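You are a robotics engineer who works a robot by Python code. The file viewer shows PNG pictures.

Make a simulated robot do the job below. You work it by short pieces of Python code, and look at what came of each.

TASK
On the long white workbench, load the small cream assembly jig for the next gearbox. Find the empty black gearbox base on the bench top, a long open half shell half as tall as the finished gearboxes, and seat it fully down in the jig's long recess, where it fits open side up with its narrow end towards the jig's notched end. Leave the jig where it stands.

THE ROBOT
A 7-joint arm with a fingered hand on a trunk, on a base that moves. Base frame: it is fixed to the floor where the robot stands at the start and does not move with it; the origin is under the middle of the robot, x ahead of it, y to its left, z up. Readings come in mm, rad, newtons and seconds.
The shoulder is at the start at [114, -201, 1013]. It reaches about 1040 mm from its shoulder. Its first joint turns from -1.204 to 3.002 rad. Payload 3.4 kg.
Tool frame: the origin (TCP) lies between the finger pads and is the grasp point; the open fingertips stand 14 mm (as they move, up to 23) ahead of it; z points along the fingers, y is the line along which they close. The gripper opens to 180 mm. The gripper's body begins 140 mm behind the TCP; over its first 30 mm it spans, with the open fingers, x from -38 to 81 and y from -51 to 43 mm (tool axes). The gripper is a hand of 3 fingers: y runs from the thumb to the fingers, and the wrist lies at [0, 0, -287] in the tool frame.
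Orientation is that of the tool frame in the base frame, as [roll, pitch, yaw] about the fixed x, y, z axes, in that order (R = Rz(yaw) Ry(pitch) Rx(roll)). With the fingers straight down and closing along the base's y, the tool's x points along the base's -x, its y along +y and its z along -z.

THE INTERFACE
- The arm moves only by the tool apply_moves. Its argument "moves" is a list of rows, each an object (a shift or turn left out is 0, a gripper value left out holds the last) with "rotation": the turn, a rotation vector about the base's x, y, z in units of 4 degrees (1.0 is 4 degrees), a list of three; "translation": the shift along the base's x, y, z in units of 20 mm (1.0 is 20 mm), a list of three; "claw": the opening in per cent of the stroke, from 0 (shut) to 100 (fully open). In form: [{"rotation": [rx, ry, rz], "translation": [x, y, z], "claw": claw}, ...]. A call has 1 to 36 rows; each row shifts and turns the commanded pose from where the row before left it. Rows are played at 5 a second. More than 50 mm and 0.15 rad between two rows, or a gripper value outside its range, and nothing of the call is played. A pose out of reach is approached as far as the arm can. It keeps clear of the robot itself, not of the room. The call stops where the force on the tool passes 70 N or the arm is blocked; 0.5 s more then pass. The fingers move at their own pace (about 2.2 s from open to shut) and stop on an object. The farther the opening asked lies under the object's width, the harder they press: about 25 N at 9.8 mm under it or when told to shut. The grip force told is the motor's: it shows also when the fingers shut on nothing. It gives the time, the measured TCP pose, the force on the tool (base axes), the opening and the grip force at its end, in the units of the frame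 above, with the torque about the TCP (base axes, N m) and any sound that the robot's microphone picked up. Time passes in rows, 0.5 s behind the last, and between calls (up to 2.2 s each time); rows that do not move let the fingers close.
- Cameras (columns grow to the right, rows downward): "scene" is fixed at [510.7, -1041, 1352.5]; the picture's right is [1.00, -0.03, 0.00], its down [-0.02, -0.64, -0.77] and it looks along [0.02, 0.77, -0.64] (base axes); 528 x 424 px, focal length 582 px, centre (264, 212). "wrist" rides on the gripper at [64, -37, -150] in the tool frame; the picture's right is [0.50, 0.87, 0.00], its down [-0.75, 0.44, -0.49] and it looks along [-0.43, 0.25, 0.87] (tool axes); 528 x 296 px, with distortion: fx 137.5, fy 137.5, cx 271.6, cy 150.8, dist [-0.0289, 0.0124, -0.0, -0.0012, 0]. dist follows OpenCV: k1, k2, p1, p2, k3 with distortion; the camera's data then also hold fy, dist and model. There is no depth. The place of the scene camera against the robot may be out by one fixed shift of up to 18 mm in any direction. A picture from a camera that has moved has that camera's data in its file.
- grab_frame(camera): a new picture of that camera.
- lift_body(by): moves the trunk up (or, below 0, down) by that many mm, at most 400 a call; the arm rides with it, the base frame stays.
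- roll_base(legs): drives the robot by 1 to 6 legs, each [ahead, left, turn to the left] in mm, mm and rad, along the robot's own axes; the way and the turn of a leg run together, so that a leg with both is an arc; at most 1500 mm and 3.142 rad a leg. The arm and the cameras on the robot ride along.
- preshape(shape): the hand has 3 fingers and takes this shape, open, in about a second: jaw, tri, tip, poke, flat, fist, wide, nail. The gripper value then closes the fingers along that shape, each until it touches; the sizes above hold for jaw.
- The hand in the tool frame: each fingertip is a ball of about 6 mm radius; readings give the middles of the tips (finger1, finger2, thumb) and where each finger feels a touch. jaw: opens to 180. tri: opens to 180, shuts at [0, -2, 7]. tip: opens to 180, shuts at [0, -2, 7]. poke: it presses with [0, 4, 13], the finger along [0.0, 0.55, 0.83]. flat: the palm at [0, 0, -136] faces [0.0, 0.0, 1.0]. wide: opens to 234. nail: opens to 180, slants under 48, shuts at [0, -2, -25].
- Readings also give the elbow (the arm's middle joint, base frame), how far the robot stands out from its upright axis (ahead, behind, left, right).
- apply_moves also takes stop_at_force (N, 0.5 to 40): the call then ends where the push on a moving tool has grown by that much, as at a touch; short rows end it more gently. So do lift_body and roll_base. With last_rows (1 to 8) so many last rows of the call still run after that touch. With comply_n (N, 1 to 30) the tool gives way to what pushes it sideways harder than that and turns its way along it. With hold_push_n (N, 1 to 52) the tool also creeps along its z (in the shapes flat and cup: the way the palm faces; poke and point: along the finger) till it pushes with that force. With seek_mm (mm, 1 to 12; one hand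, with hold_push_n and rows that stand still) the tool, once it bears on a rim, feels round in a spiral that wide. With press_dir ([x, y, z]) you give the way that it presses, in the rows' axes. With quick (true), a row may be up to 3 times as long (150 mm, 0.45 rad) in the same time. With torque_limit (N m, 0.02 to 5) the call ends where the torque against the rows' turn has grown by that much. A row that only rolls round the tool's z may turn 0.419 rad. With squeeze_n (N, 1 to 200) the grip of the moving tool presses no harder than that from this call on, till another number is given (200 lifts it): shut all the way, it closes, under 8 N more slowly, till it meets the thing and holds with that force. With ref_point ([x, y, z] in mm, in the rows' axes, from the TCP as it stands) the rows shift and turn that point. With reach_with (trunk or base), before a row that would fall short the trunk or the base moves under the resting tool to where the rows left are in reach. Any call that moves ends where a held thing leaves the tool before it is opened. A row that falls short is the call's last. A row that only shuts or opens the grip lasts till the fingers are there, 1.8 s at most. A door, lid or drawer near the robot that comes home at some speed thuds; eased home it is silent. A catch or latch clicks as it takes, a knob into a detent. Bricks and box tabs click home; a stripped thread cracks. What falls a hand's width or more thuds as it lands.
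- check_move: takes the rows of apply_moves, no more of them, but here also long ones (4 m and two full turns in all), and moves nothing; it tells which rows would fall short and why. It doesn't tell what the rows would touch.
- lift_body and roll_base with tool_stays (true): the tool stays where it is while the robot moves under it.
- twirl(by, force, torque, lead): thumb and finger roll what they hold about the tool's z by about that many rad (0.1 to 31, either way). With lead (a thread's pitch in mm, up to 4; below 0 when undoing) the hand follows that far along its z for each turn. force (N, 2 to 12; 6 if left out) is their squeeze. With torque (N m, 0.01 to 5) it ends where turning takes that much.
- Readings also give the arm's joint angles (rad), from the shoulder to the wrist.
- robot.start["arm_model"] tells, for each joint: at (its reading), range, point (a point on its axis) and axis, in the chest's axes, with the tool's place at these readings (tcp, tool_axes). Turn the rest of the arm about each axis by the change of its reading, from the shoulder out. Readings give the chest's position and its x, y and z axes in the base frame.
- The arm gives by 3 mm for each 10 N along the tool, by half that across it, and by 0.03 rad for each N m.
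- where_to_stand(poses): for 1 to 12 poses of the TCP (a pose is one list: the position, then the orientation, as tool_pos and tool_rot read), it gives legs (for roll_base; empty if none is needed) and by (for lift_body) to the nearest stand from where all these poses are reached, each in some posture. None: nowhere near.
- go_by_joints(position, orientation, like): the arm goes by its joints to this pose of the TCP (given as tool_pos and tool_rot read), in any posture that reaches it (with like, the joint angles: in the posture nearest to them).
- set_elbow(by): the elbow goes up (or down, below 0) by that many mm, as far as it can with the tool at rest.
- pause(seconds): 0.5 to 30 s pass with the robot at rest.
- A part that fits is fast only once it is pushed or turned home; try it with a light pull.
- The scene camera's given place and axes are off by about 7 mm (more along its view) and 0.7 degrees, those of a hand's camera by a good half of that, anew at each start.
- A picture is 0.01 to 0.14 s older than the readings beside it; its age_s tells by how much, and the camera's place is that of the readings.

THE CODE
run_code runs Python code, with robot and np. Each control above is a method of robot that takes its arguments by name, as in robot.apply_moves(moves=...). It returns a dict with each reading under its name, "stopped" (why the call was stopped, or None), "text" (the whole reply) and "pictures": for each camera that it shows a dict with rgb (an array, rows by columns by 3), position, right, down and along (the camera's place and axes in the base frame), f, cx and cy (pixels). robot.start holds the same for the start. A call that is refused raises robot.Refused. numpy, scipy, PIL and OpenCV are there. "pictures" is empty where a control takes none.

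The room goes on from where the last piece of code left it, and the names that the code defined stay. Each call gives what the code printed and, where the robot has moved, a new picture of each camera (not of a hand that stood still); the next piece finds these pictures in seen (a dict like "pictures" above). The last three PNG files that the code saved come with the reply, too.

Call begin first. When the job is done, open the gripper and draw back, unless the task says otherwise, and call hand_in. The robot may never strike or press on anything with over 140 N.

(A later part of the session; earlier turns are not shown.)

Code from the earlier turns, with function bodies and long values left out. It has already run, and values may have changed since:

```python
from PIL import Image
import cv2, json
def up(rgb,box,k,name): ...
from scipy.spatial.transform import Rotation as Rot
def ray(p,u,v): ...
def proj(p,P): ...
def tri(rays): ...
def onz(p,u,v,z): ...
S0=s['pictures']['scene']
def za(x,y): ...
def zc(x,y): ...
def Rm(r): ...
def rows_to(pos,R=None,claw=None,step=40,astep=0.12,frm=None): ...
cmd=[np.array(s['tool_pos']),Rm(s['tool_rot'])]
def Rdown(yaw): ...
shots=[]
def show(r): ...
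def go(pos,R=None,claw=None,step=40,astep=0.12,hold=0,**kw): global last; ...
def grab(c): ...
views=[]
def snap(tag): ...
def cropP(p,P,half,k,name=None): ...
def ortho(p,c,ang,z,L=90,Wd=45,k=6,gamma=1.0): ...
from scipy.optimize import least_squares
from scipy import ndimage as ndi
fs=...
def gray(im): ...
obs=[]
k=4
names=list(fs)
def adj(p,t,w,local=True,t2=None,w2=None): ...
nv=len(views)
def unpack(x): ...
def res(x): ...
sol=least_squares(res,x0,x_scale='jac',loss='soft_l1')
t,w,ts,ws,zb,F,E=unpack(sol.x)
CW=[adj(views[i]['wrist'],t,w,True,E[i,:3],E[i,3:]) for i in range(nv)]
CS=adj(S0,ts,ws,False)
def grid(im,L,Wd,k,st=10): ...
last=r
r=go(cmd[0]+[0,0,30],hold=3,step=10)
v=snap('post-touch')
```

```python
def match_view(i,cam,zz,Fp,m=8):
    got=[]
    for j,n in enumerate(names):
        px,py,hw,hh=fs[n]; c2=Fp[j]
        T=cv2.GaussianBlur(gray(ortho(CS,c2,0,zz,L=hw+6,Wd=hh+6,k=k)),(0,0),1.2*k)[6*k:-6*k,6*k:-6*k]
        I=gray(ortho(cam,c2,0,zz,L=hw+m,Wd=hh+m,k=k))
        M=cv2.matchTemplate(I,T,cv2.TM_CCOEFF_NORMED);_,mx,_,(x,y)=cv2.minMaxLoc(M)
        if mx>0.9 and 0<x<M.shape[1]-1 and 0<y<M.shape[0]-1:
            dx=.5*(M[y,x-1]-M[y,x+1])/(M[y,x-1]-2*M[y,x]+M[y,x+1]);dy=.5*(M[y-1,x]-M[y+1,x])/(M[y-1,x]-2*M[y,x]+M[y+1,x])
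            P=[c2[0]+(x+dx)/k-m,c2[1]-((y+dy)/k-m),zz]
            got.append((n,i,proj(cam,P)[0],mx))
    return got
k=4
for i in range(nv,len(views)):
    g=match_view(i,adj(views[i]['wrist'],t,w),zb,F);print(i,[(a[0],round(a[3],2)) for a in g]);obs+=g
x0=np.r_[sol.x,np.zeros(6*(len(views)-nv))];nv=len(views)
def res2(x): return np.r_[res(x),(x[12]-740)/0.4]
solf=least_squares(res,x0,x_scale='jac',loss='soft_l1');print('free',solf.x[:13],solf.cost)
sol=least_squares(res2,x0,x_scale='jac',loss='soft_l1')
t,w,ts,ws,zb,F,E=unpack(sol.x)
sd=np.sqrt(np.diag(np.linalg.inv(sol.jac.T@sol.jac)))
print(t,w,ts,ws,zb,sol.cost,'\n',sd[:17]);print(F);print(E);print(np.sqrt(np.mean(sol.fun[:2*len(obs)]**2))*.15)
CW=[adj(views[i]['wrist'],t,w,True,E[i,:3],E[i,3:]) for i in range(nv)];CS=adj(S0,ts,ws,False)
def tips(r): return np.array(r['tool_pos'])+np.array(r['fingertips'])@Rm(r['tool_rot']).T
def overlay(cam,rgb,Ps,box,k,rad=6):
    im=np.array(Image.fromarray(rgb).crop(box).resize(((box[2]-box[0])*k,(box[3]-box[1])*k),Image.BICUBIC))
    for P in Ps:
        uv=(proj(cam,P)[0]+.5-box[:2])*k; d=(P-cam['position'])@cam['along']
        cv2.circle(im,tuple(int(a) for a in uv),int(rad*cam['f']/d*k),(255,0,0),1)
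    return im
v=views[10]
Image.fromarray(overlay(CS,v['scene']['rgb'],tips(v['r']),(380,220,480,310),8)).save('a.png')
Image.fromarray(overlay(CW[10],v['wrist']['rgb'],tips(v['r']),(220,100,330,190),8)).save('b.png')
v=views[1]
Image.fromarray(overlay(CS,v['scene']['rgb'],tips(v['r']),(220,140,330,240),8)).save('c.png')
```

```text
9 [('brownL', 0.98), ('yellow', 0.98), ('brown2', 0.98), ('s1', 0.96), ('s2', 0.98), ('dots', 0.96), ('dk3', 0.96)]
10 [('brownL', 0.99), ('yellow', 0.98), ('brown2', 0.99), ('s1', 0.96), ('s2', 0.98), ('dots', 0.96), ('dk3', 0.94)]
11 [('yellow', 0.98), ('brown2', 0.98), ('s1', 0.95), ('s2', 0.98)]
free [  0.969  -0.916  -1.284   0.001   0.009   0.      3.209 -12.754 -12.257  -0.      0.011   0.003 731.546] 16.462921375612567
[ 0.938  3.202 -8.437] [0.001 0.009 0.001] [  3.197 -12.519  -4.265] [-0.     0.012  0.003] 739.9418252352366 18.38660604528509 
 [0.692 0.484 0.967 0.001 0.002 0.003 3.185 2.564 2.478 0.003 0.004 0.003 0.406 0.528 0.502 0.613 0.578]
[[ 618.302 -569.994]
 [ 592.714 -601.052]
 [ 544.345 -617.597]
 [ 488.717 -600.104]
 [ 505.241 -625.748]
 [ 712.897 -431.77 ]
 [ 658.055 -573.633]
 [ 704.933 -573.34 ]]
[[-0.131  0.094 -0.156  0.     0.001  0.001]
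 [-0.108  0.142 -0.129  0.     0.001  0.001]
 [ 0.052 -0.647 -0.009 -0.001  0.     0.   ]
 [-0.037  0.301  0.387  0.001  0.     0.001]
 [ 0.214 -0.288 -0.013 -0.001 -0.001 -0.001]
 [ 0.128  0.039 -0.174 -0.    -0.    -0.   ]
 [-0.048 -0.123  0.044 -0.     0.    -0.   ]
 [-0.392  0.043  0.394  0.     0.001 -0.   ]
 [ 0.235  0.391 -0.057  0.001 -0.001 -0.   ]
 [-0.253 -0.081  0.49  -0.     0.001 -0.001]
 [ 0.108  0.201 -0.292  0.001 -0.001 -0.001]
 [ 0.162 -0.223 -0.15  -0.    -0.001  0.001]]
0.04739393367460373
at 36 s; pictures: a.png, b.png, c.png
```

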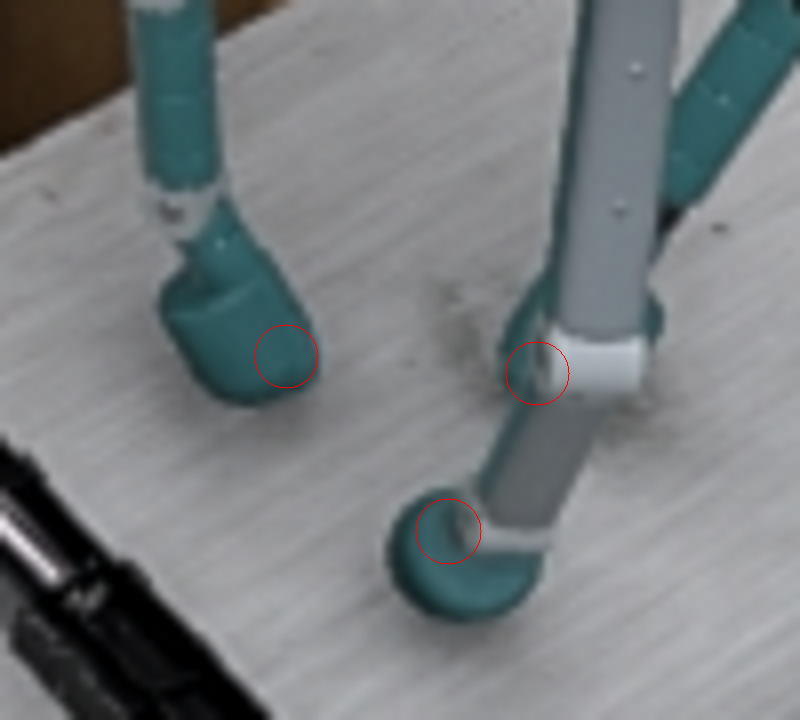

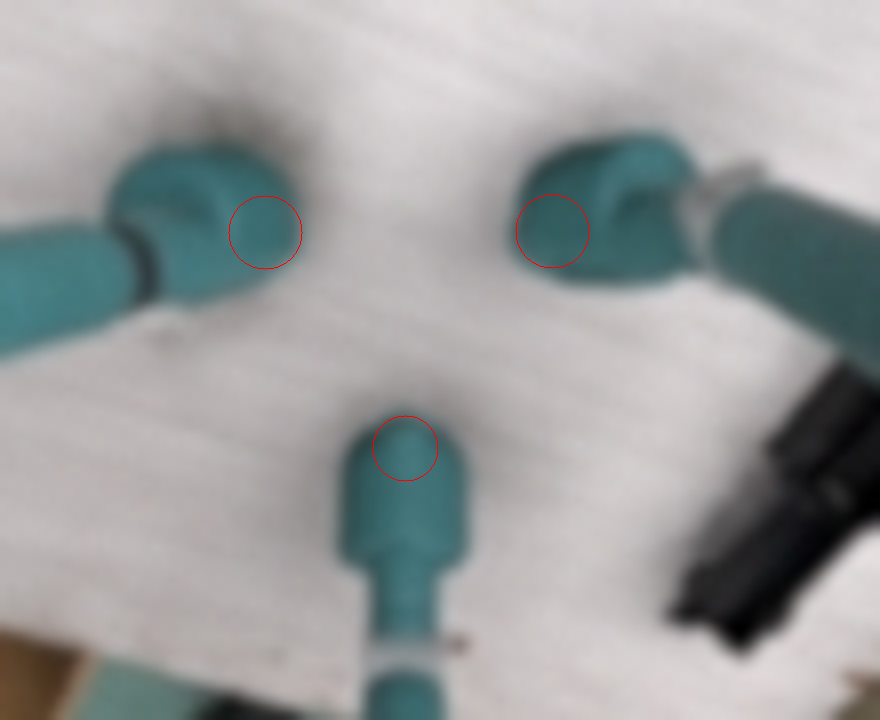

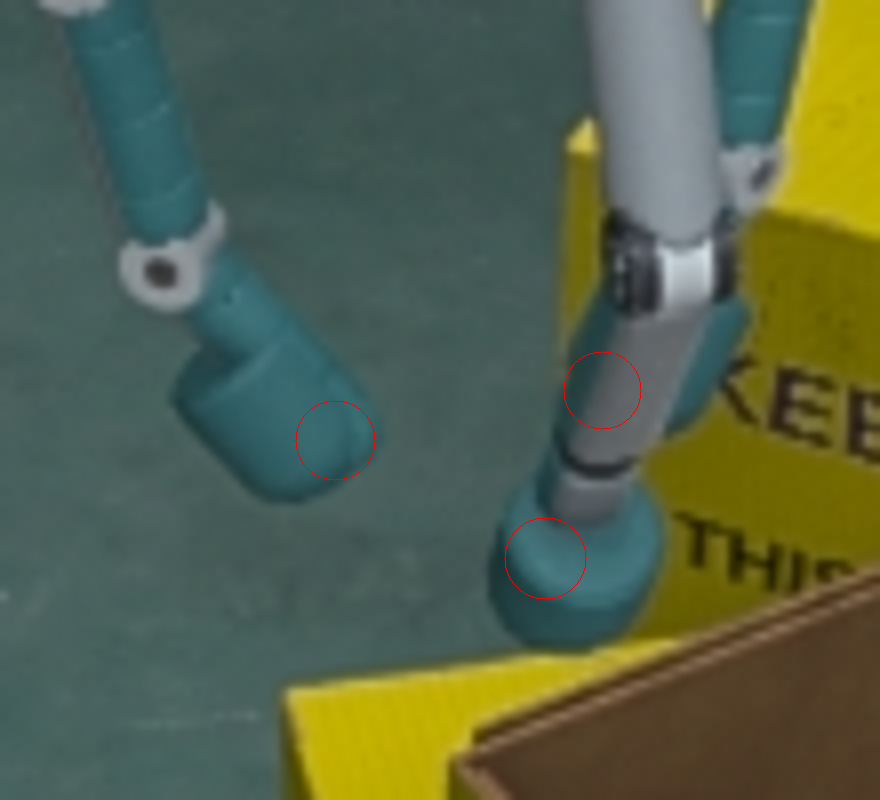

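```python
def prof(cam,c,ang,z,axis,span,rng,ch=None,st=0.1):
    a=np.radians(ang);ex=np.array([np.cos(a),np.sin(a),0]);ey=np.array([-np.sin(a),np.cos(a),0])
    tt=np.arange(rng[0],rng[1],st);ss=np.arange(span[0],span[1],0.5)
    T,S=np.meshgrid(tt,ss)
    X,Y=(T,S) if axis=='x' else (S,T)
    P=np.array([c[0],c[1],z])+X[...,None]*ex+Y[...,None]*ey
    uv=proj(cam,P.reshape(-1,3)).reshape(*X.shape,2)
    g=cam['rgb'].astype(float).mean(2) if ch is None else cam['rgb'][...,ch].astype(float)
    return tt,ndi.map_coordinates(g,[uv[...,1],uv[...,0]],order=3).mean(0)
def edge(cam,c,ang,z,axis,span,at,sign,w=3.5):
    tt,p=prof(cam,c,ang,z,axis,span,(at-w,at+w)); d=ndi.gaussian_filter1d(sign*np.gradient(p),3)
    return round(float(tt[np.argmax(d)]),1)
JC=[584,-524];JA=14.4
for z in (760,):
  for i,cam in [('S',CS)]+[(i,CW[i]) for i in (2,3,4,5,6,7)]:
    e=lambda *a:edge(cam,JC,JA,z,*a)
    print(z,i,'top',e('y',(-58,-38),12.6,1),e('y',(-10,10),12.6,1),e('y',(35,55),12.6,1),'bot',e('y',(-58,-38),-12.3,-1),e('y',(-15,5),-12.3,-1),'left',e('x',(-8,8),-64,-1),'right',e('x',(7,10),63,1),e('x',(-10,-7),63,1),'outer',e('x',(-15,15),-72,1),e('y',(-60,-30),21,-1))
BC=[721,-531];BA=115
for z in (752,):
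  for i,cam in [('S',CS)]+[(i,CW[i]) for i in (4,6,7,8)]:
    e=lambda *a:edge(cam,BC,BA,z,*a)
    print(z,i,'top',[e('y',sp,10.5,1) for sp in((-57,-50),(-45,-35),(-29,-22),(-17,-7),(-2,5),(15,21),(30,42))],'bot',[e('y',sp,-10,-1) for sp in((-57,-50),(-45,-35),(-29,-22),(-17,-7),(-2,5),(15,21),(30,42))],'left',e('x',(-6,6),-61,-1),'right',e('x',(5,8),59,1),e('x',(-8,-5),59,1))
```

```text
760 S top 13.0 12.8 12.5 bot -13.0 -13.2 left -64.5 right 63.3 63.3 outer -71.3 20.9
760 2 top 13.1 13.2 12.9 bot -12.9 -13.0 left -64.6 right 62.9 62.6 outer -71.4 21.5
760 3 top 13.0 12.9 12.8 bot -12.7 -13.1 left -64.6 right 62.7 62.6 outer -71.4 21.1
760 4 top 12.8 12.6 12.6 bot -12.7 -13.1 left -63.8 right 63.5 63.5 outer -71.3 20.9
760 5 top 12.9 12.8 12.7 bot -12.8 -13.1 left -63.3 right 63.5 63.6 outer -71.2 21.3
760 6 top 12.6 12.6 12.6 bot -12.7 -12.9 left -62.8 right 63.3 63.0 outer -72.0 21.5
760 7 top 12.3 12.6 12.5 bot -12.7 -13.0 left -63.2 right 63.1 63.2 outer -72.2 21.2
752 S top [12.2, 9.5, 9.9, 9.8, 9.8, 9.6, 9.9] bot [-11.9, -11.3, -11.9, -11.3, -11.8, -12.0, -9.7] left -61.2 right 60.1 59.9
752 4 top [13.9, 13.9, 13.9, 13.9, 13.9, 13.9, 9.1] bot [-11.2, -10.4, -10.9, -10.6, -11.1, -11.0, -8.8] left -61.0 right 59.0 58.9
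752 6 top [10.8, 10.7, 11.5, 10.8, 11.3, 11.1, 8.8] bot [-11.1, -10.7, -11.2, -10.9, -11.3, -11.2, -8.4] left -60.4 right 59.0 59.1
752 7 top [10.0, 10.6, 11.4, 11.0, 11.4, 11.1, 8.9] bot [-8.9, -11.2, -11.7, -11.3, -11.5, -11.3, -8.5] left -60.0 right 59.1 59.3
752 8 top [11.0, 10.9, 11.7, 10.8, 11.2, 11.1, 8.5] bot [-11.3, -10.6, -11.2, -10.7, -11.1, -11.1, -8.5] left -60.7 right 59.2 59.0
at 36 s; pictures: none, as the robot has not moved
```

```python
print([edge(CS,BC,BA,752,'y',sp,18.5,1) for sp in((-57,-45),(-40,-20),(-15,10))], edge(CS,BC,BA,752,'x',(0,12),-67.5,-1), CS['position'])
ims=[]
for z in (800,820,840):
    ims.append(np.hstack([grid(ortho(c_,[760,-610],0,z,L=90,Wd=70,k=2,gamma=.6),90,70,2,20) for c_ in (CS,CW[11],CW[8])]))
Image.fromarray(np.vstack(ims)).save('a.png')
```

```text
[18.6, 18.7, 18.7] -67.8 [  513.897 -1053.519  1348.235]
at 36 s; pictures: a.png
```

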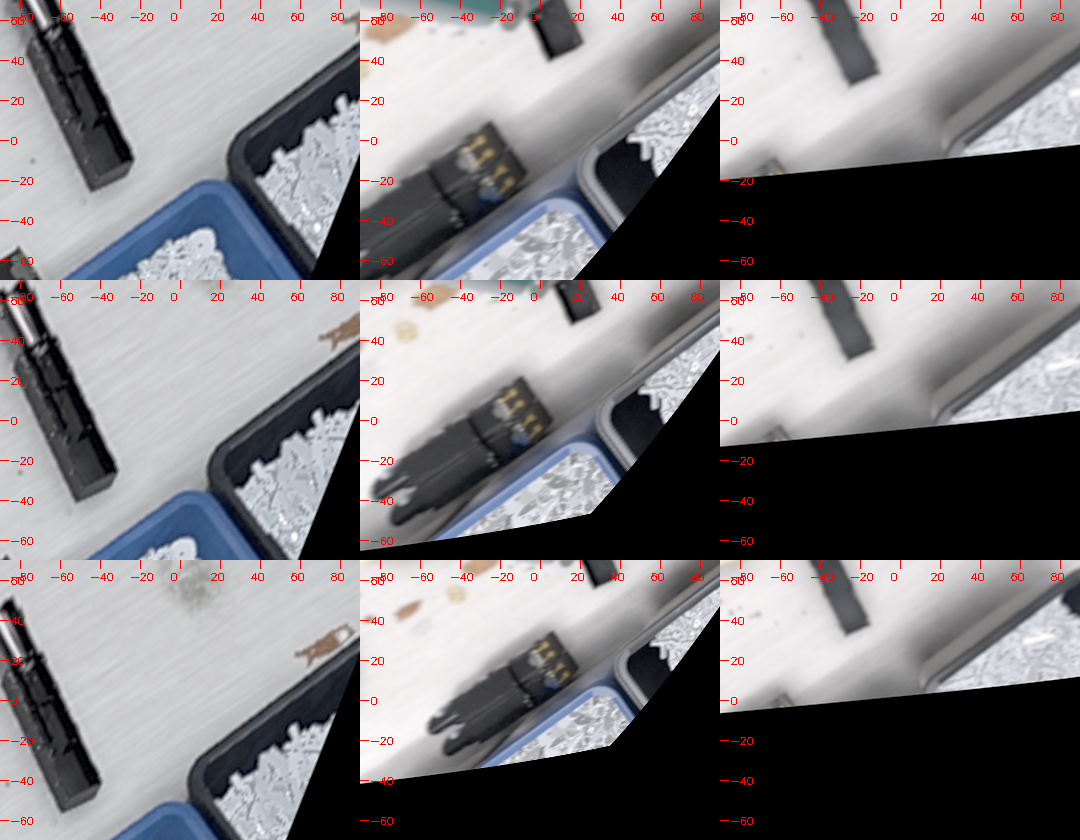

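```python
def exy(a): a=np.radians(a);return np.array([np.cos(a),np.sin(a),0]),np.array([-np.sin(a),np.cos(a),0])
bx,by=exy(BA)
G=np.array([*BC,0])+(-12)*bx+5.5*by
r=go([G[0],G[1],795],Rdown(115),claw=31,hold=5,step=20)
r=go([G[0],G[1],774],Rdown(115),hold=4,step=8)
v=snap('above base');cam=adj(v['wrist'],t,w)
print(G, Rot.from_matrix(Rm(r['tool_rot'])@Rdown(115).T).as_rotvec())
tp=tips(r);print(np.c_[(tp-[*BC,0])@bx,(tp-[*BC,0])@by,tp[:,2]])
Image.fromarray(grid(ortho(cam,BC,115,752,L=75,Wd=45,k=7,gamma=0.7),75,45,7)).save('a.png')
```

```text
{'stopped': None, 'clock': 38.3, 'tool_pos': [719.0, -543.5, 794.5], 'tool_rot': [-3.135, 0.006, -1.135], 'wrist_force': [0.8, -0.5, 0.4], 'torque': [-0.01, 0.01, 0.02], 'opening': 56.2, 'grasp_force': 0.0, 'fingertips': [[29.5, 17.2, 7.4], [-29.8, 16.9, 6.8], [-0.1, -34.2, 6.9]]}
{'stopped': None, 'clock': 39.8, 'tool_pos': [719.6, -543.4, 774.2], 'tool_rot': [-3.135, 0.006, -1.135], 'wrist_force': [0.1, 1.3, -0.5], 'torque': [-0.03, 0.03, 0.04], 'opening': 56.2, 'grasp_force': 0.0, 'fingertips': [[29.5, 17.2, 7.4], [-29.8, 16.9, 6.8], [-0.1, -34.2, 6.9]]}
[ 721.087 -544.2      0.   ] [ 0.008 -0.003 -0.001]
[[-40.092  23.676 766.51 ]
 [ 19.203  23.348 767.468]
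 [-10.525 -27.736 767.526]]
at 40 s; pictures: scene, wrist, a.png
```

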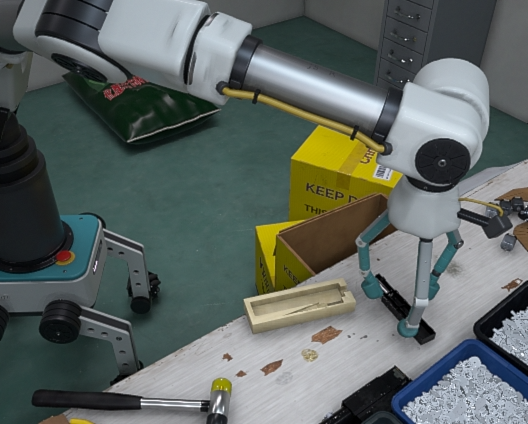

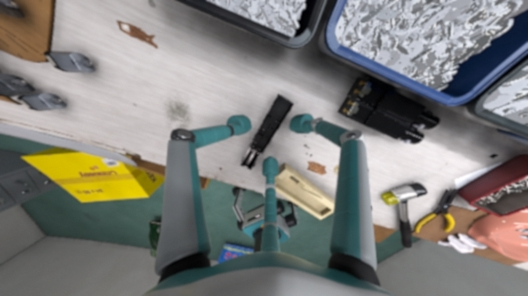

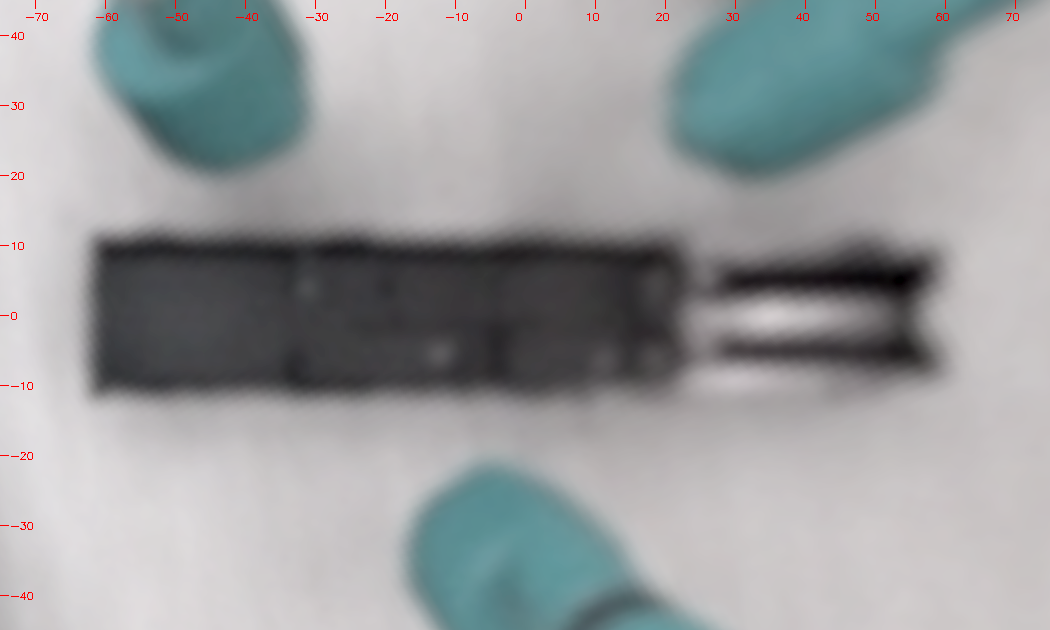

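```python
def nudge(d=(0,0,0),rv=(0,0,0),n=1,hold=3,claw=None,**kw):
    global last
    row={'translation':list(np.array(d,float)/n/20),'rotation':list(np.degrees(rv)/n/4)}
    z={'translation':[0,0,0]}
    if claw is not None: row['claw']=claw;z['claw']=claw
    r=robot.apply_moves(moves=[dict(row) for _ in range(n)]+[dict(z) for _ in range(hold)],**kw);last=r;shots.append(r)
    cmd[0]=np.array(r['tool_pos']);cmd[1]=Rm(r['tool_rot'])
    print({k:r.get(k) for k in ('stopped','tool_pos','tool_rot','mean force','wrist_force','torque','opening','grasp_force','fingertips','touch') if r.get(k) is not None},[l for l in r['text'].split('\n') if 'sound' in l.lower()])
    return r
r=nudge((1.3,-0.7,-8),(-0.007,0.003,0.001),n=2)
r=nudge((0,0,758.3-r['tool_pos'][2]),n=4,stop_at_force=3)
print(Rot.from_matrix(Rm(r['tool_rot'])@Rdown(115).T).as_rotvec())
tp=tips(r);print(np.c_[(tp-[*BC,0])@bx,(tp-[*BC,0])@by,tp[:,2]])
```

```text
{'tool_pos': [720.3, -543.1, 765.3], 'tool_rot': [-3.139, 0.0, -1.137], 'mean force': [0.09, -0.11, -0.04], 'wrist_force': [0.2, -1.1, 0.8], 'torque': [0.0, 0.0, 0.0], 'opening': 56.2, 'grasp_force': 0.2, 'fingertips': [[29.5, 17.2, 7.4], [-29.8, 16.9, 6.8], [-0.1, -34.2, 6.9]]} []
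{'tool_pos': [718.4, -543.8, 758.5], 'tool_rot': [-3.139, 0.0, -1.137], 'mean force': [-0.14, -0.15, 0.0], 'wrist_force': [0.2, 0.6, -0.6], 'torque': [0.01, -0.02, 0.0], 'opening': 56.2, 'grasp_force': 0.1, 'fingertips': [[29.5, 17.2, 7.4], [-29.8, 16.9, 6.8], [-0.1, -34.2, 6.9]]} []
[ 0.001 -0.002 -0.003]
[[-39.958  25.021 751.055]
 [ 19.341  24.573 751.656]
 [-10.489 -26.452 751.689]]
at 43 s; pictures: scene, wrist
```

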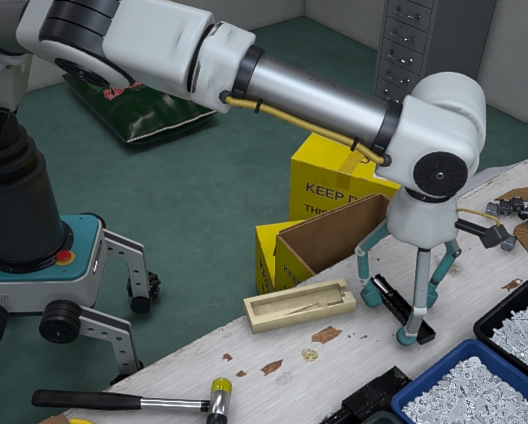

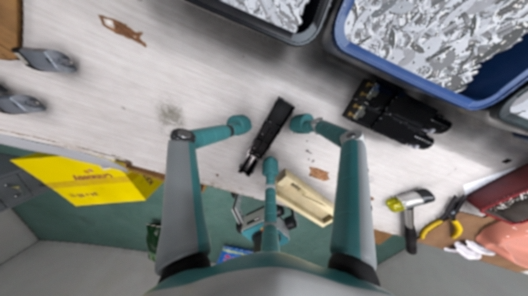

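```python
r=nudge((1.8,0,-0.7),n=1)
r=nudge(claw=0,n=1,hold=8,squeeze_n=6)
print(r['text'])
v=snap('gripped');cam=adj(v['wrist'],t,w)
tp=tips(r);print(np.c_[(tp-[*BC,0])@bx,(tp-[*BC,0])@by,tp[:,2]])
Image.fromarray(grid(ortho(cam,BC,115,752,L=75,Wd=45,k=7,gamma=0.7),75,45,7)).save('a.png')
up(v['scene']['rgb'],(345,245,465,355),8,'b.png')
```

```text
{'tool_pos': [722.0, -544.0, 758.9], 'tool_rot': [-3.139, 0.001, -1.137], 'mean force': [0.05, -0.15, 0.17], 'wrist_force': [-0.8, 0.2, 0.4], 'torque': [0.01, 0.0, -0.02], 'opening': 56.2, 'grasp_force': 0.2, 'fingertips': [[29.5, 17.2, 7.4], [-29.8, 16.9, 6.8], [-0.1, -34.2, 6.9]]} []
{'tool_pos': [721.9, -544.1, 759.0], 'tool_rot': [-3.139, 0.0, -1.137], 'mean force': [-0.14, -0.07, 0.12], 'wrist_force': [0.2, 0.5, 0.3], 'torque': [0.0, 0.02, 0.0], 'opening': 26.7, 'grasp_force': 5.9, 'fingertips': [[11.3, 8.3, 6.4], [-13.5, 7.8, 5.7], [-0.1, -22.7, 7.6]], 'touch': [[10.8, 3.8, 7.7], [-12.9, 5.8, 8.2], [0.3, -17.5, 6.9]]} []
clock: 46.2
tool_pos: [721.9, -544.1, 759.0]
tool_rot: [-3.139, 0.0, -1.137]
wrist_force: [0.2, 0.5, 0.3]
mean force: [-0.14, -0.07, 0.12]
torque: [0.0, 0.02, 0.0]
opening: 26.7
grasp_force: 5.9
shape: jaw
fingertips: [[11.3, 8.3, 6.4], [-13.5, 7.8, 5.7], [-0.1, -22.7, 7.6]]
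touch: [[10.8, 3.8, 7.7], [-12.9, 5.8, 8.2], [0.3, -17.5, 6.9]]
joint angles: [-0.742, 2.339, 0.391, 0.808, -0.749, 1.302, -0.756]
elbow: [370.4, -470.6, 1122.9]
joints allow a turn about the tool's z of: [4.014, -2.269]
trunk travel left (down, up): [-125.0, 417.0]
robot x, y, heading: [-0.3, -1.9, -0.001]
stands out: [805.0, 289.0, 269.0, 655.0]
chest position: [100.2, -5.2, 1018.2]
chest axes: [[0.9469, 0.0019, -0.3216], [0.0, 1.0, 0.0059], [0.3216, -0.0056, 0.9469]]
[[-23.532  13.033 752.579]
 [  1.267  12.472 753.28 ]
 [-12.211 -17.999 751.459]]
at 46 s; pictures: scene, wrist, a.png, b.png
```

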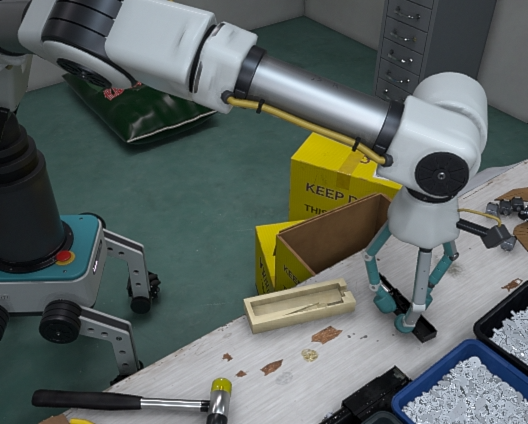

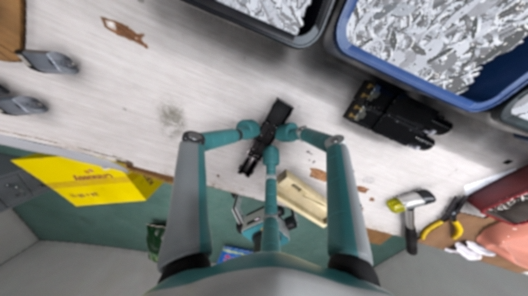

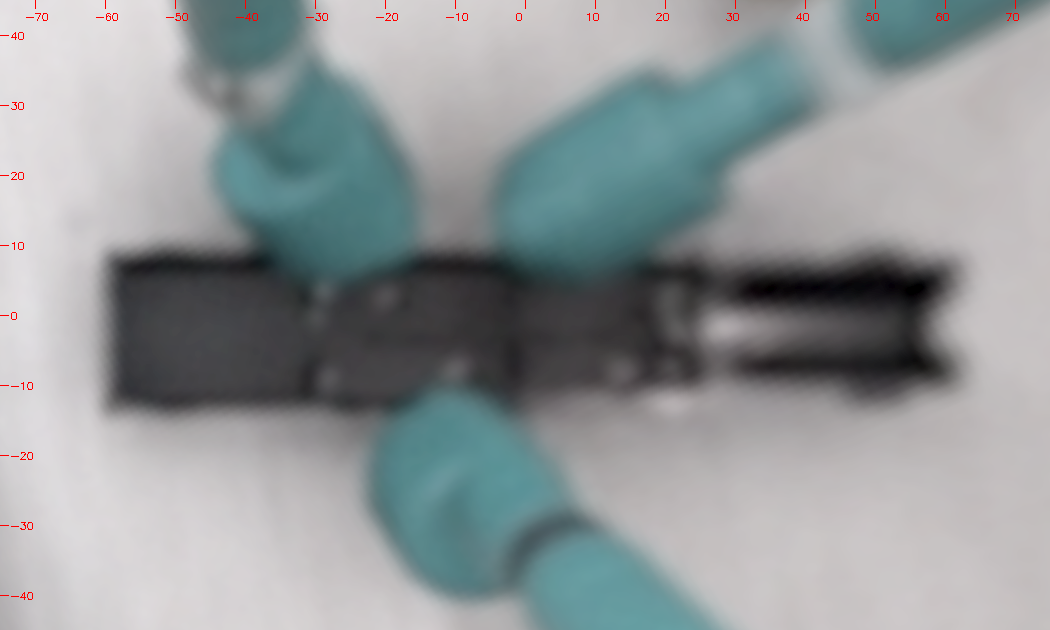

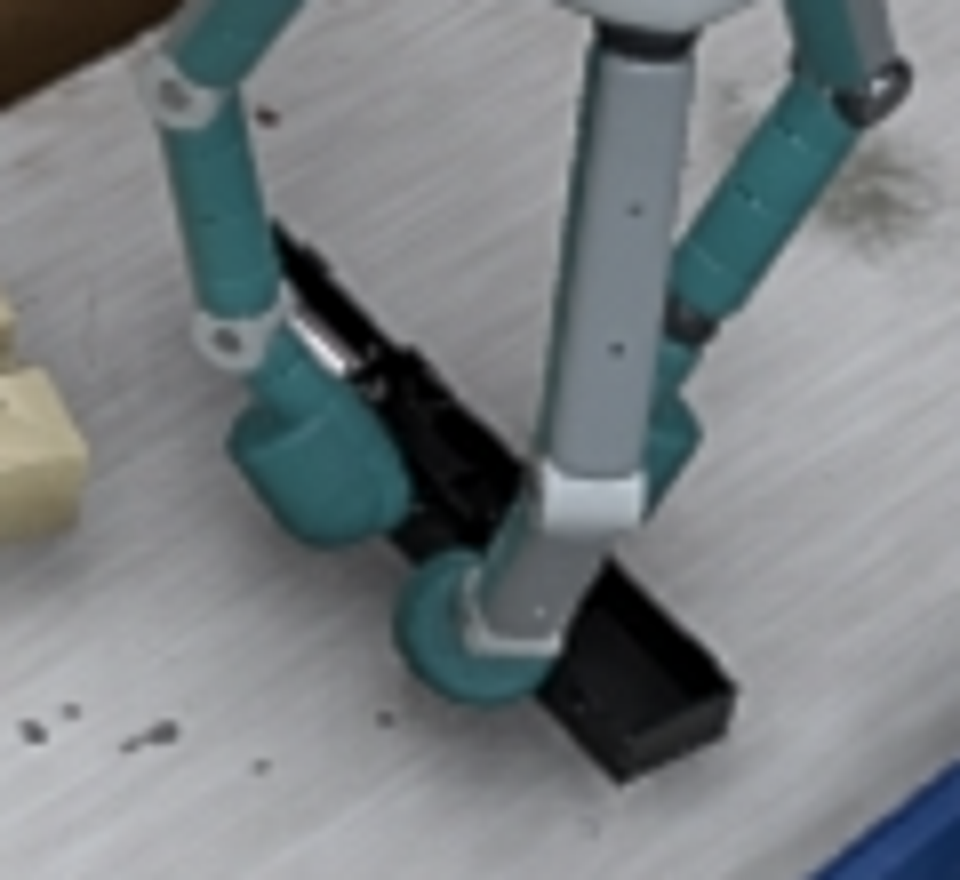

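```python
v0=v
r=nudge((0,0,12),n=4,hold=4)
v=snap('lift12')
up(v['scene']['rgb'],(345,235,465,355),8,'b.png')
a=np.hstack([np.array(Image.fromarray(x['wrist']['rgb']).crop((225,85,315,185)).resize((630,700),Image.BICUBIC)) for x in (v0,v)])
Image.fromarray(a).save('a.png')
```

```text
{'tool_pos': [723.2, -544.7, 770.4], 'tool_rot': [-3.139, 0.0, -1.137], 'mean force': [-0.17, 0.07, -0.05], 'wrist_force': [0.5, 0.0, 0.6], 'torque': [0.01, -0.01, 0.01], 'opening': 26.8, 'grasp_force': 5.9, 'fingertips': [[11.3, 8.3, 6.4], [-13.5, 7.8, 5.7], [-0.1, -22.7, 7.6]], 'touch': [[11.5, 3.5, 7.8], [-13.1, 4.5, 8.0], [0.1, -19.0, 6.9]]} []
at 48 s; pictures: scene, wrist, b.png, a.png
```

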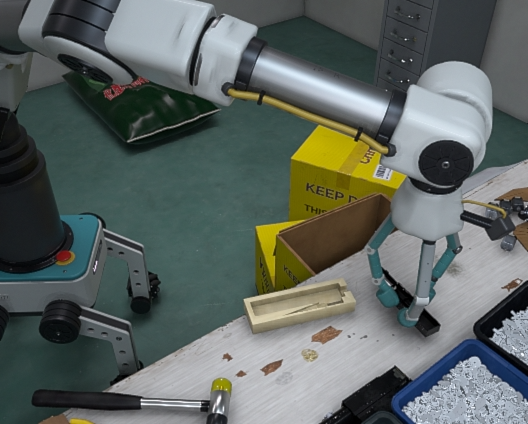

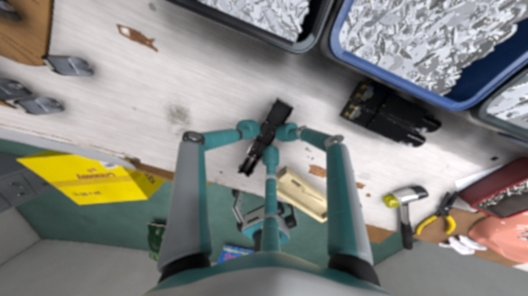

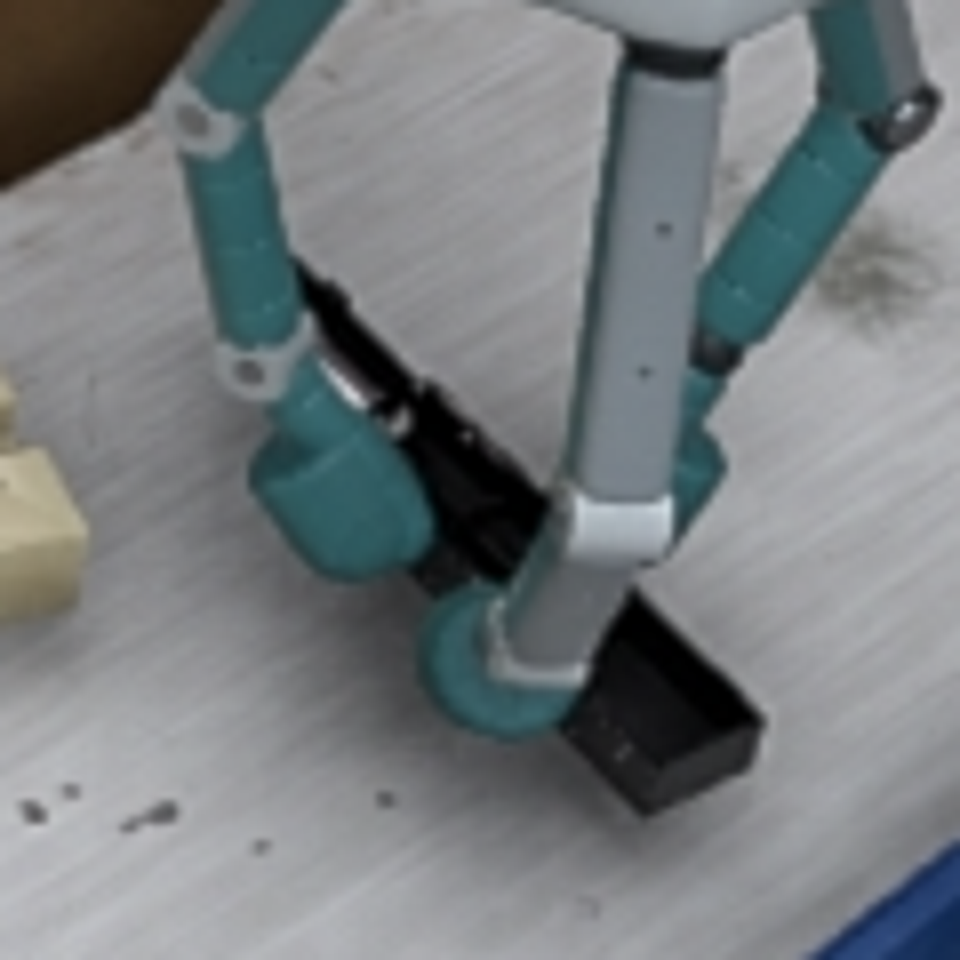

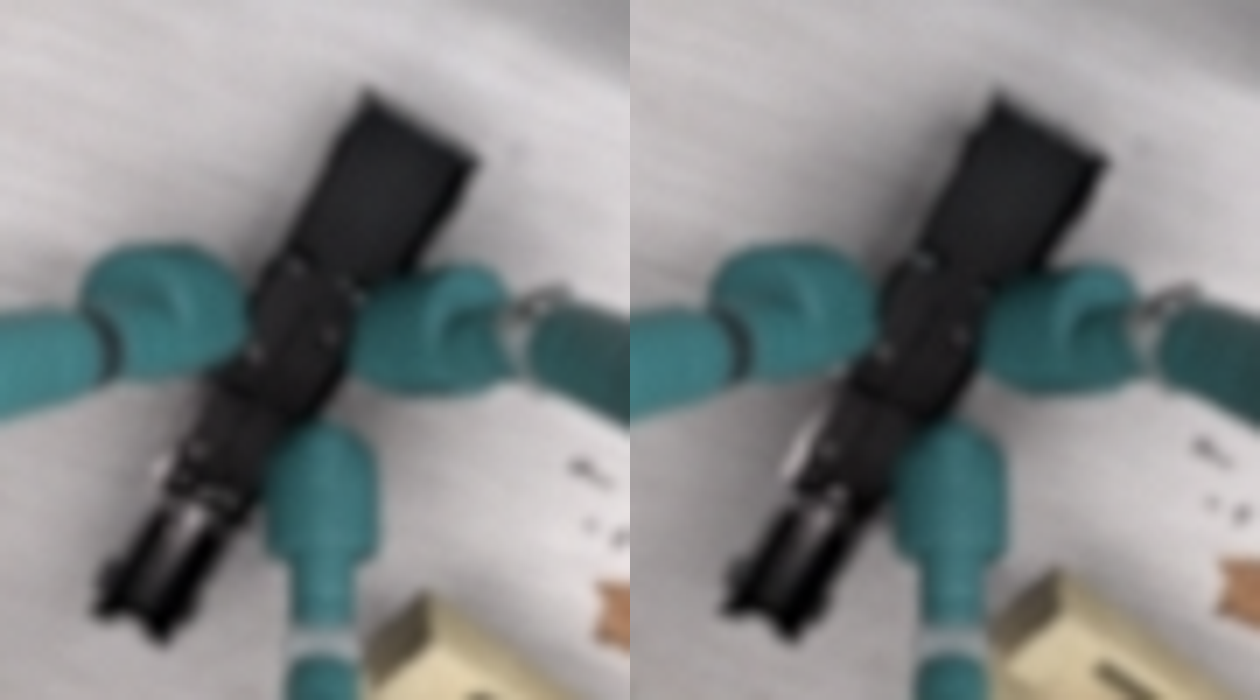

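```python
v1=v
r=nudge((0,0,22),n=5,hold=5)
v=snap('lift34')
print(np.abs(v['wrist']['rgb'][100:175,240:292].astype(float)-v1['wrist']['rgb'][100:175,240:292]).mean())
jx,jy=exy(14.2)
RC=np.array([*JC,0])-0.55*exy(JA)[0]-0.1*exy(JA)[1]   # recess centre
Tg=RC-13.3*jx+6.8*jy
print(RC,Tg)
if r.get('touch') and all(x is not None for x in r['touch']):
    r=go([Tg[0],Tg[1],792],Rdown(14.2),step=6,astep=0.06,hold=4)
    v=snap('over jig held')
    a=np.hstack([np.array(Image.fromarray(x['wrist']['rgb']).crop((225,85,315,185)).resize((630,700),Image.BICUBIC)) for x in (v1,v)])
    Image.fromarray(a).save('a.png')
    up(v['scene']['rgb'],(235,235,375,345),8,'b.png')
```

```text
{'tool_pos': [722.2, -543.1, 790.8], 'tool_rot': [-3.139, 0.0, -1.137], 'mean force': [0.04, 0.13, 0.12], 'wrist_force': [-0.2, -0.8, -0.8], 'torque': [0.01, 0.01, 0.04], 'opening': 26.8, 'grasp_force': 5.9, 'fingertips': [[11.3, 8.3, 6.4], [-13.5, 7.8, 5.7], [-0.1, -22.7, 7.6]], 'touch': [[11.2, 4.1, 7.4], [-12.9, 5.2, 8.4], [0.2, -19.5, 7.3]]} []
25.298461538461538
[ 583.492 -524.234    0.   ] [ 568.93  -520.904    0.   ]
{'stopped': None, 'clock': 57.6, 'tool_pos': [570.3, -522.2, 791.8], 'tool_rot': [3.131, -0.006, -2.89], 'wrist_force': [0.0, 0.2, -0.9], 'torque': [0.02, -0.02, -0.01], 'opening': 26.8, 'grasp_force': 6.0, 'fingertips': [[11.3, 8.3, 6.4], [-13.5, 7.8, 5.7], [-0.1, -22.7, 7.6]]}
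['touch: [[11.1, 4.6, 8.0], [-13.0, 5.4, 8.3], [0.2, -18.7, 7.1]]']
at 58 s; pictures: scene, wrist, a.png, b.png
```

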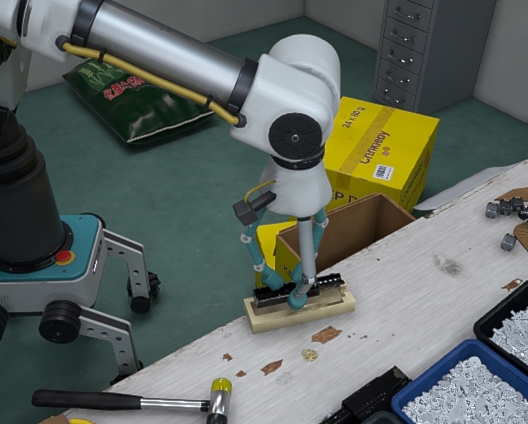

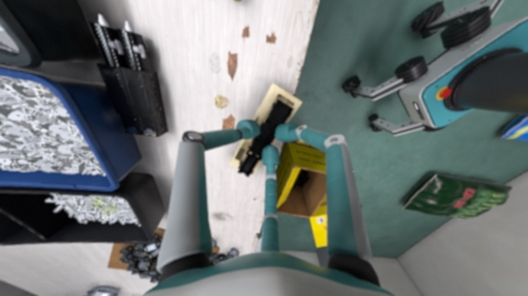

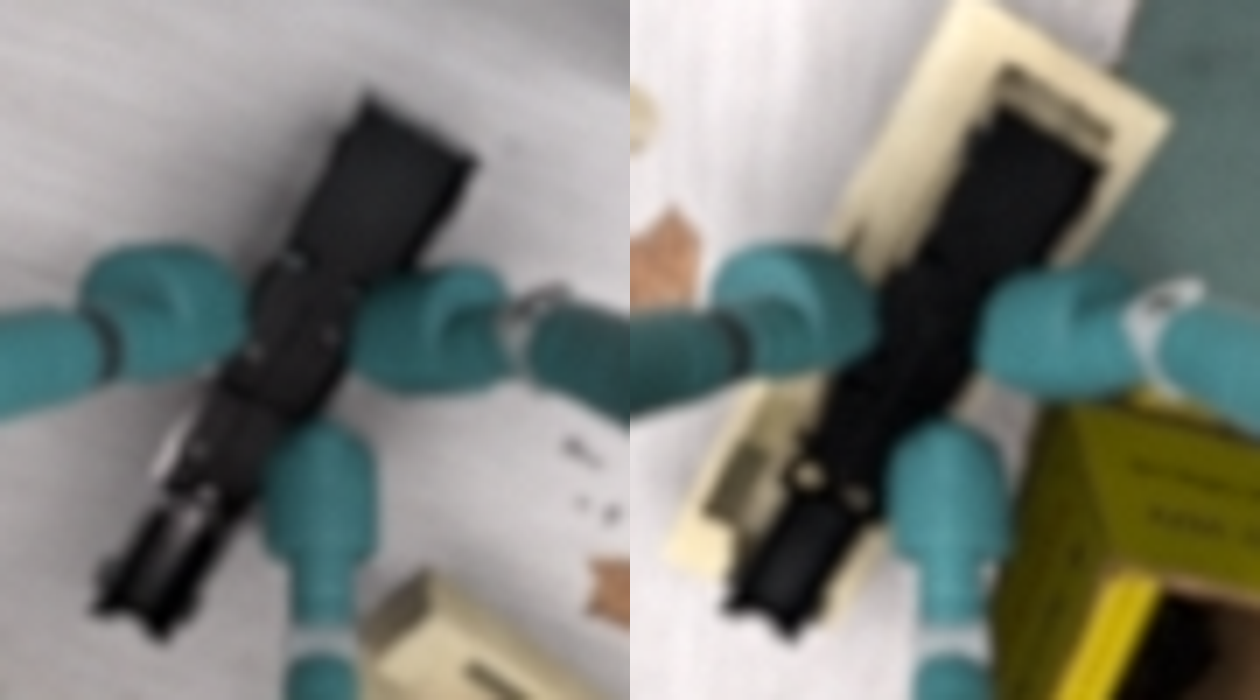

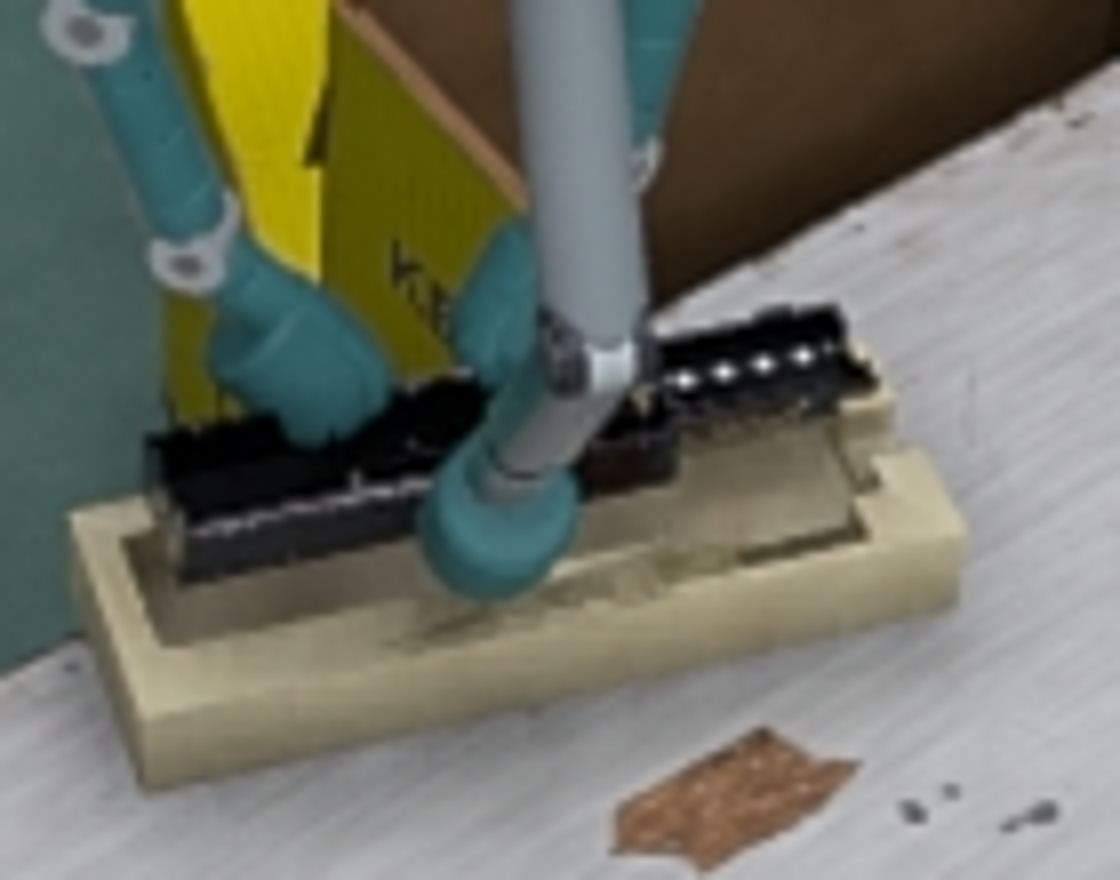

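```python
def refine(v):
    cam=adj(v['wrist'],t,w); g=match_view(0,cam,zb,F,m=5)
    def rs(x):
        c=adj(v['wrist'],t,w,True,x[:3],x[3:])
        return np.r_[np.concatenate([(proj(c,[*F[names.index(n)],zb])[0]-uv)/0.1 for n,_,uv,_ in g]),x[:3]/0.7,x[3:]/0.0015]
    s_=least_squares(rs,np.zeros(6),x_scale='jac',loss='soft_l1');print('refine',len(g),s_.x)
    return adj(v['wrist'],t,w,True,s_.x[:3],s_.x[3:])
def scam(v): c=dict(CS);c['rgb']=v['scene']['rgb'];return c
def rect(im,L,Wd,k,hx,hy,col=(0,255,0)):
    cv2.rectangle(im,(int((L-hx)*k),int((Wd-hy)*k)),(int((L+hx)*k),int((Wd+hy)*k)),col,1);return im
cam=refine(v);sc=scam(v)
zt=785
Image.fromarray(np.vstack([rect(grid(ortho(c_,RC,14.2,z_,L=80,Wd=28,k=7,gamma=0.6),80,28,7),80,28,7,*h) for c_,z_,h in((cam,zt,(60.3,11)),(sc,zt,(60.3,11)),(cam,760,(63.7,12.9)))])).save('a.png')
```

```text
refine 5 [-0.604  0.219  0.7    0.001 -0.    -0.   ]
at 58 s; pictures: a.png
```

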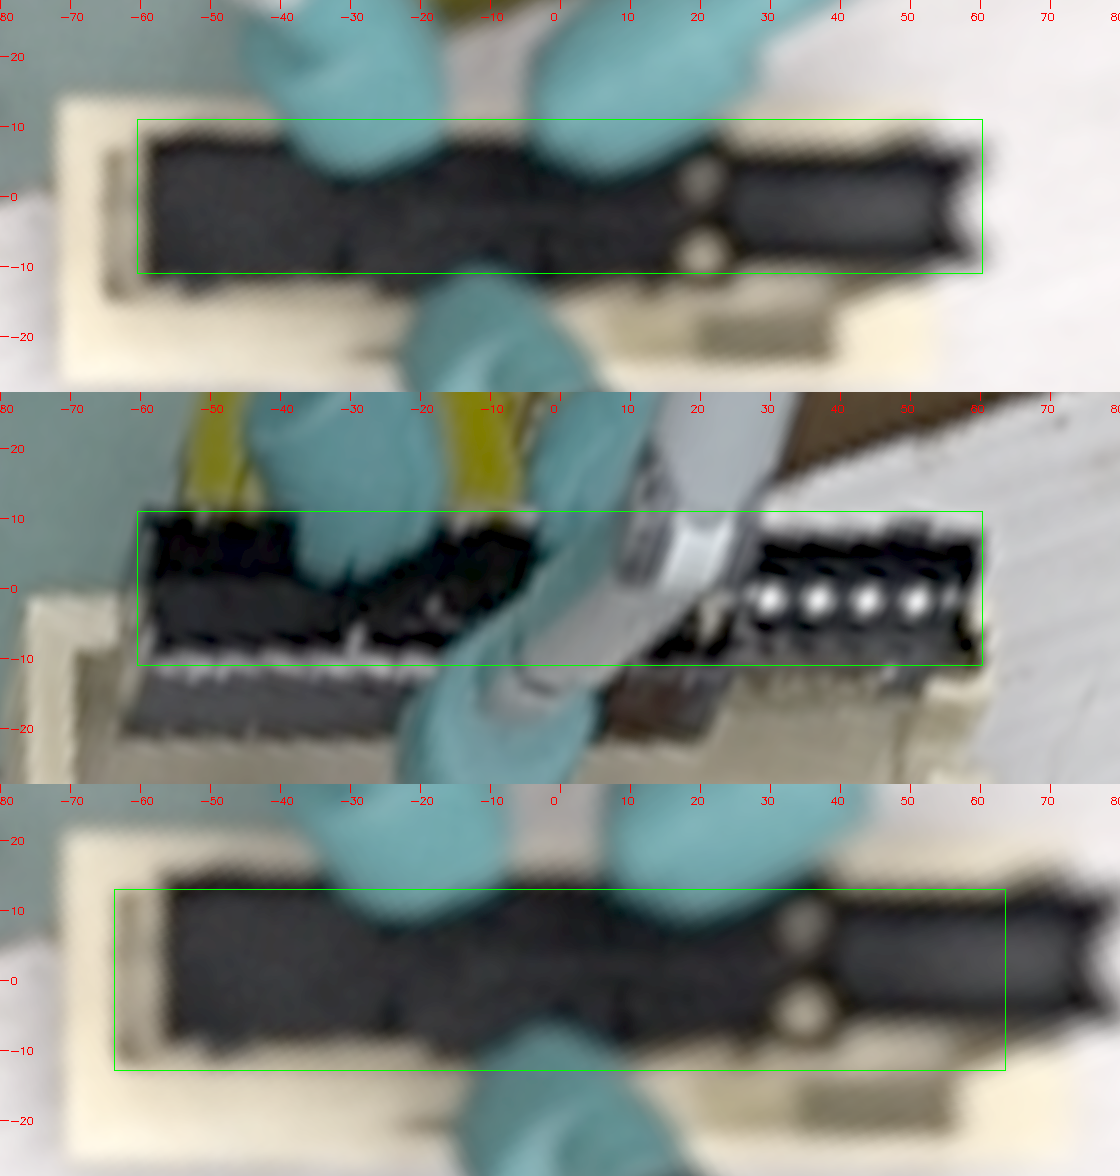

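```python
Rgrip=Rm(v0['r']['tool_rot'])
Rt=Rot.from_euler('z',14.2-115-0.25,degrees=True).as_matrix()@Rgrip
rv=Rot.from_matrix(Rt@Rm(last['tool_rot']).T).as_rotvec();print(rv)
r=nudge(1.5*jy-0.3*jx+[0,0,-8.5],rv,n=4,hold=4,stop_at_force=3)
def meas(v,zt):
    cam=refine(v);sc=scam(v)
    e=lambda *a:edge(cam,RC,14.2,zt,*a)
    print('wrist top',[e('y',sp,11,1) for sp in((-57,-50),(-47,-42),(30,42),(47,52))],'bot',[e('y',sp,-11,-1) for sp in((-57,-50),(-47,-42),(30,42),(47,52))],'left',e('x',(-6,6),-60,-1),'right',e('x',(5,8),60,1),e('x',(-8,-5),60,1))
    e=lambda *a:edge(sc,RC,14.2,zt,*a)
    print('scene top',[e('y',sp,10,1) for sp in((-52,-46),(-14,-7),(32,44),(47,52))],'bottom edge',[e('y',sp,-21.5,-1) for sp in((-58,-45),(-40,-28),(8,18))])
    Image.fromarray(np.vstack([rect(grid(ortho(c_,RC,14.2,z_,L=80,Wd=28,k=7,gamma=0.6),80,28,7),80,28,7,*h) for c_,z_,h in((cam,zt,(60.3,11)),(sc,zt,(60.3,11)),(sc,760,(63.7,12.9)))])).save('a.png')
v=snap('above rim');meas(v,r['tool_pos'][2]-6.5)
```

```text
[-0.011 -0.009 -0.011]
{'tool_pos': [568.7, -522.2, 782.9], 'tool_rot': [-3.139, 0.001, -2.899], 'mean force': [-0.05, -0.16, 0.11], 'wrist_force': [-0.2, -0.5, -0.6], 'torque': [0.02, 0.02, 0.0], 'opening': 26.8, 'grasp_force': 6.2, 'fingertips': [[11.3, 8.3, 6.4], [-13.5, 7.8, 5.7], [-0.1, -22.7, 7.6]], 'touch': [[11.2, 3.9, 8.8], [-13.0, 4.0, 7.6], [0.3, -18.9, 6.8]]} []
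refine 5 [-0.021  0.11   0.927  0.001 -0.001 -0.   ]
wrist top [11.0, 10.7, 8.0, 9.6] bot [-14.2, -11.3, -9.5, -13.6] left -60.6 right 59.6 58.9
scene top [11.7, 11.0, 9.2, 10.7] bottom edge [-20.7, -20.7, -21.4]
at 59 s; pictures: scene, wrist, a.png
```

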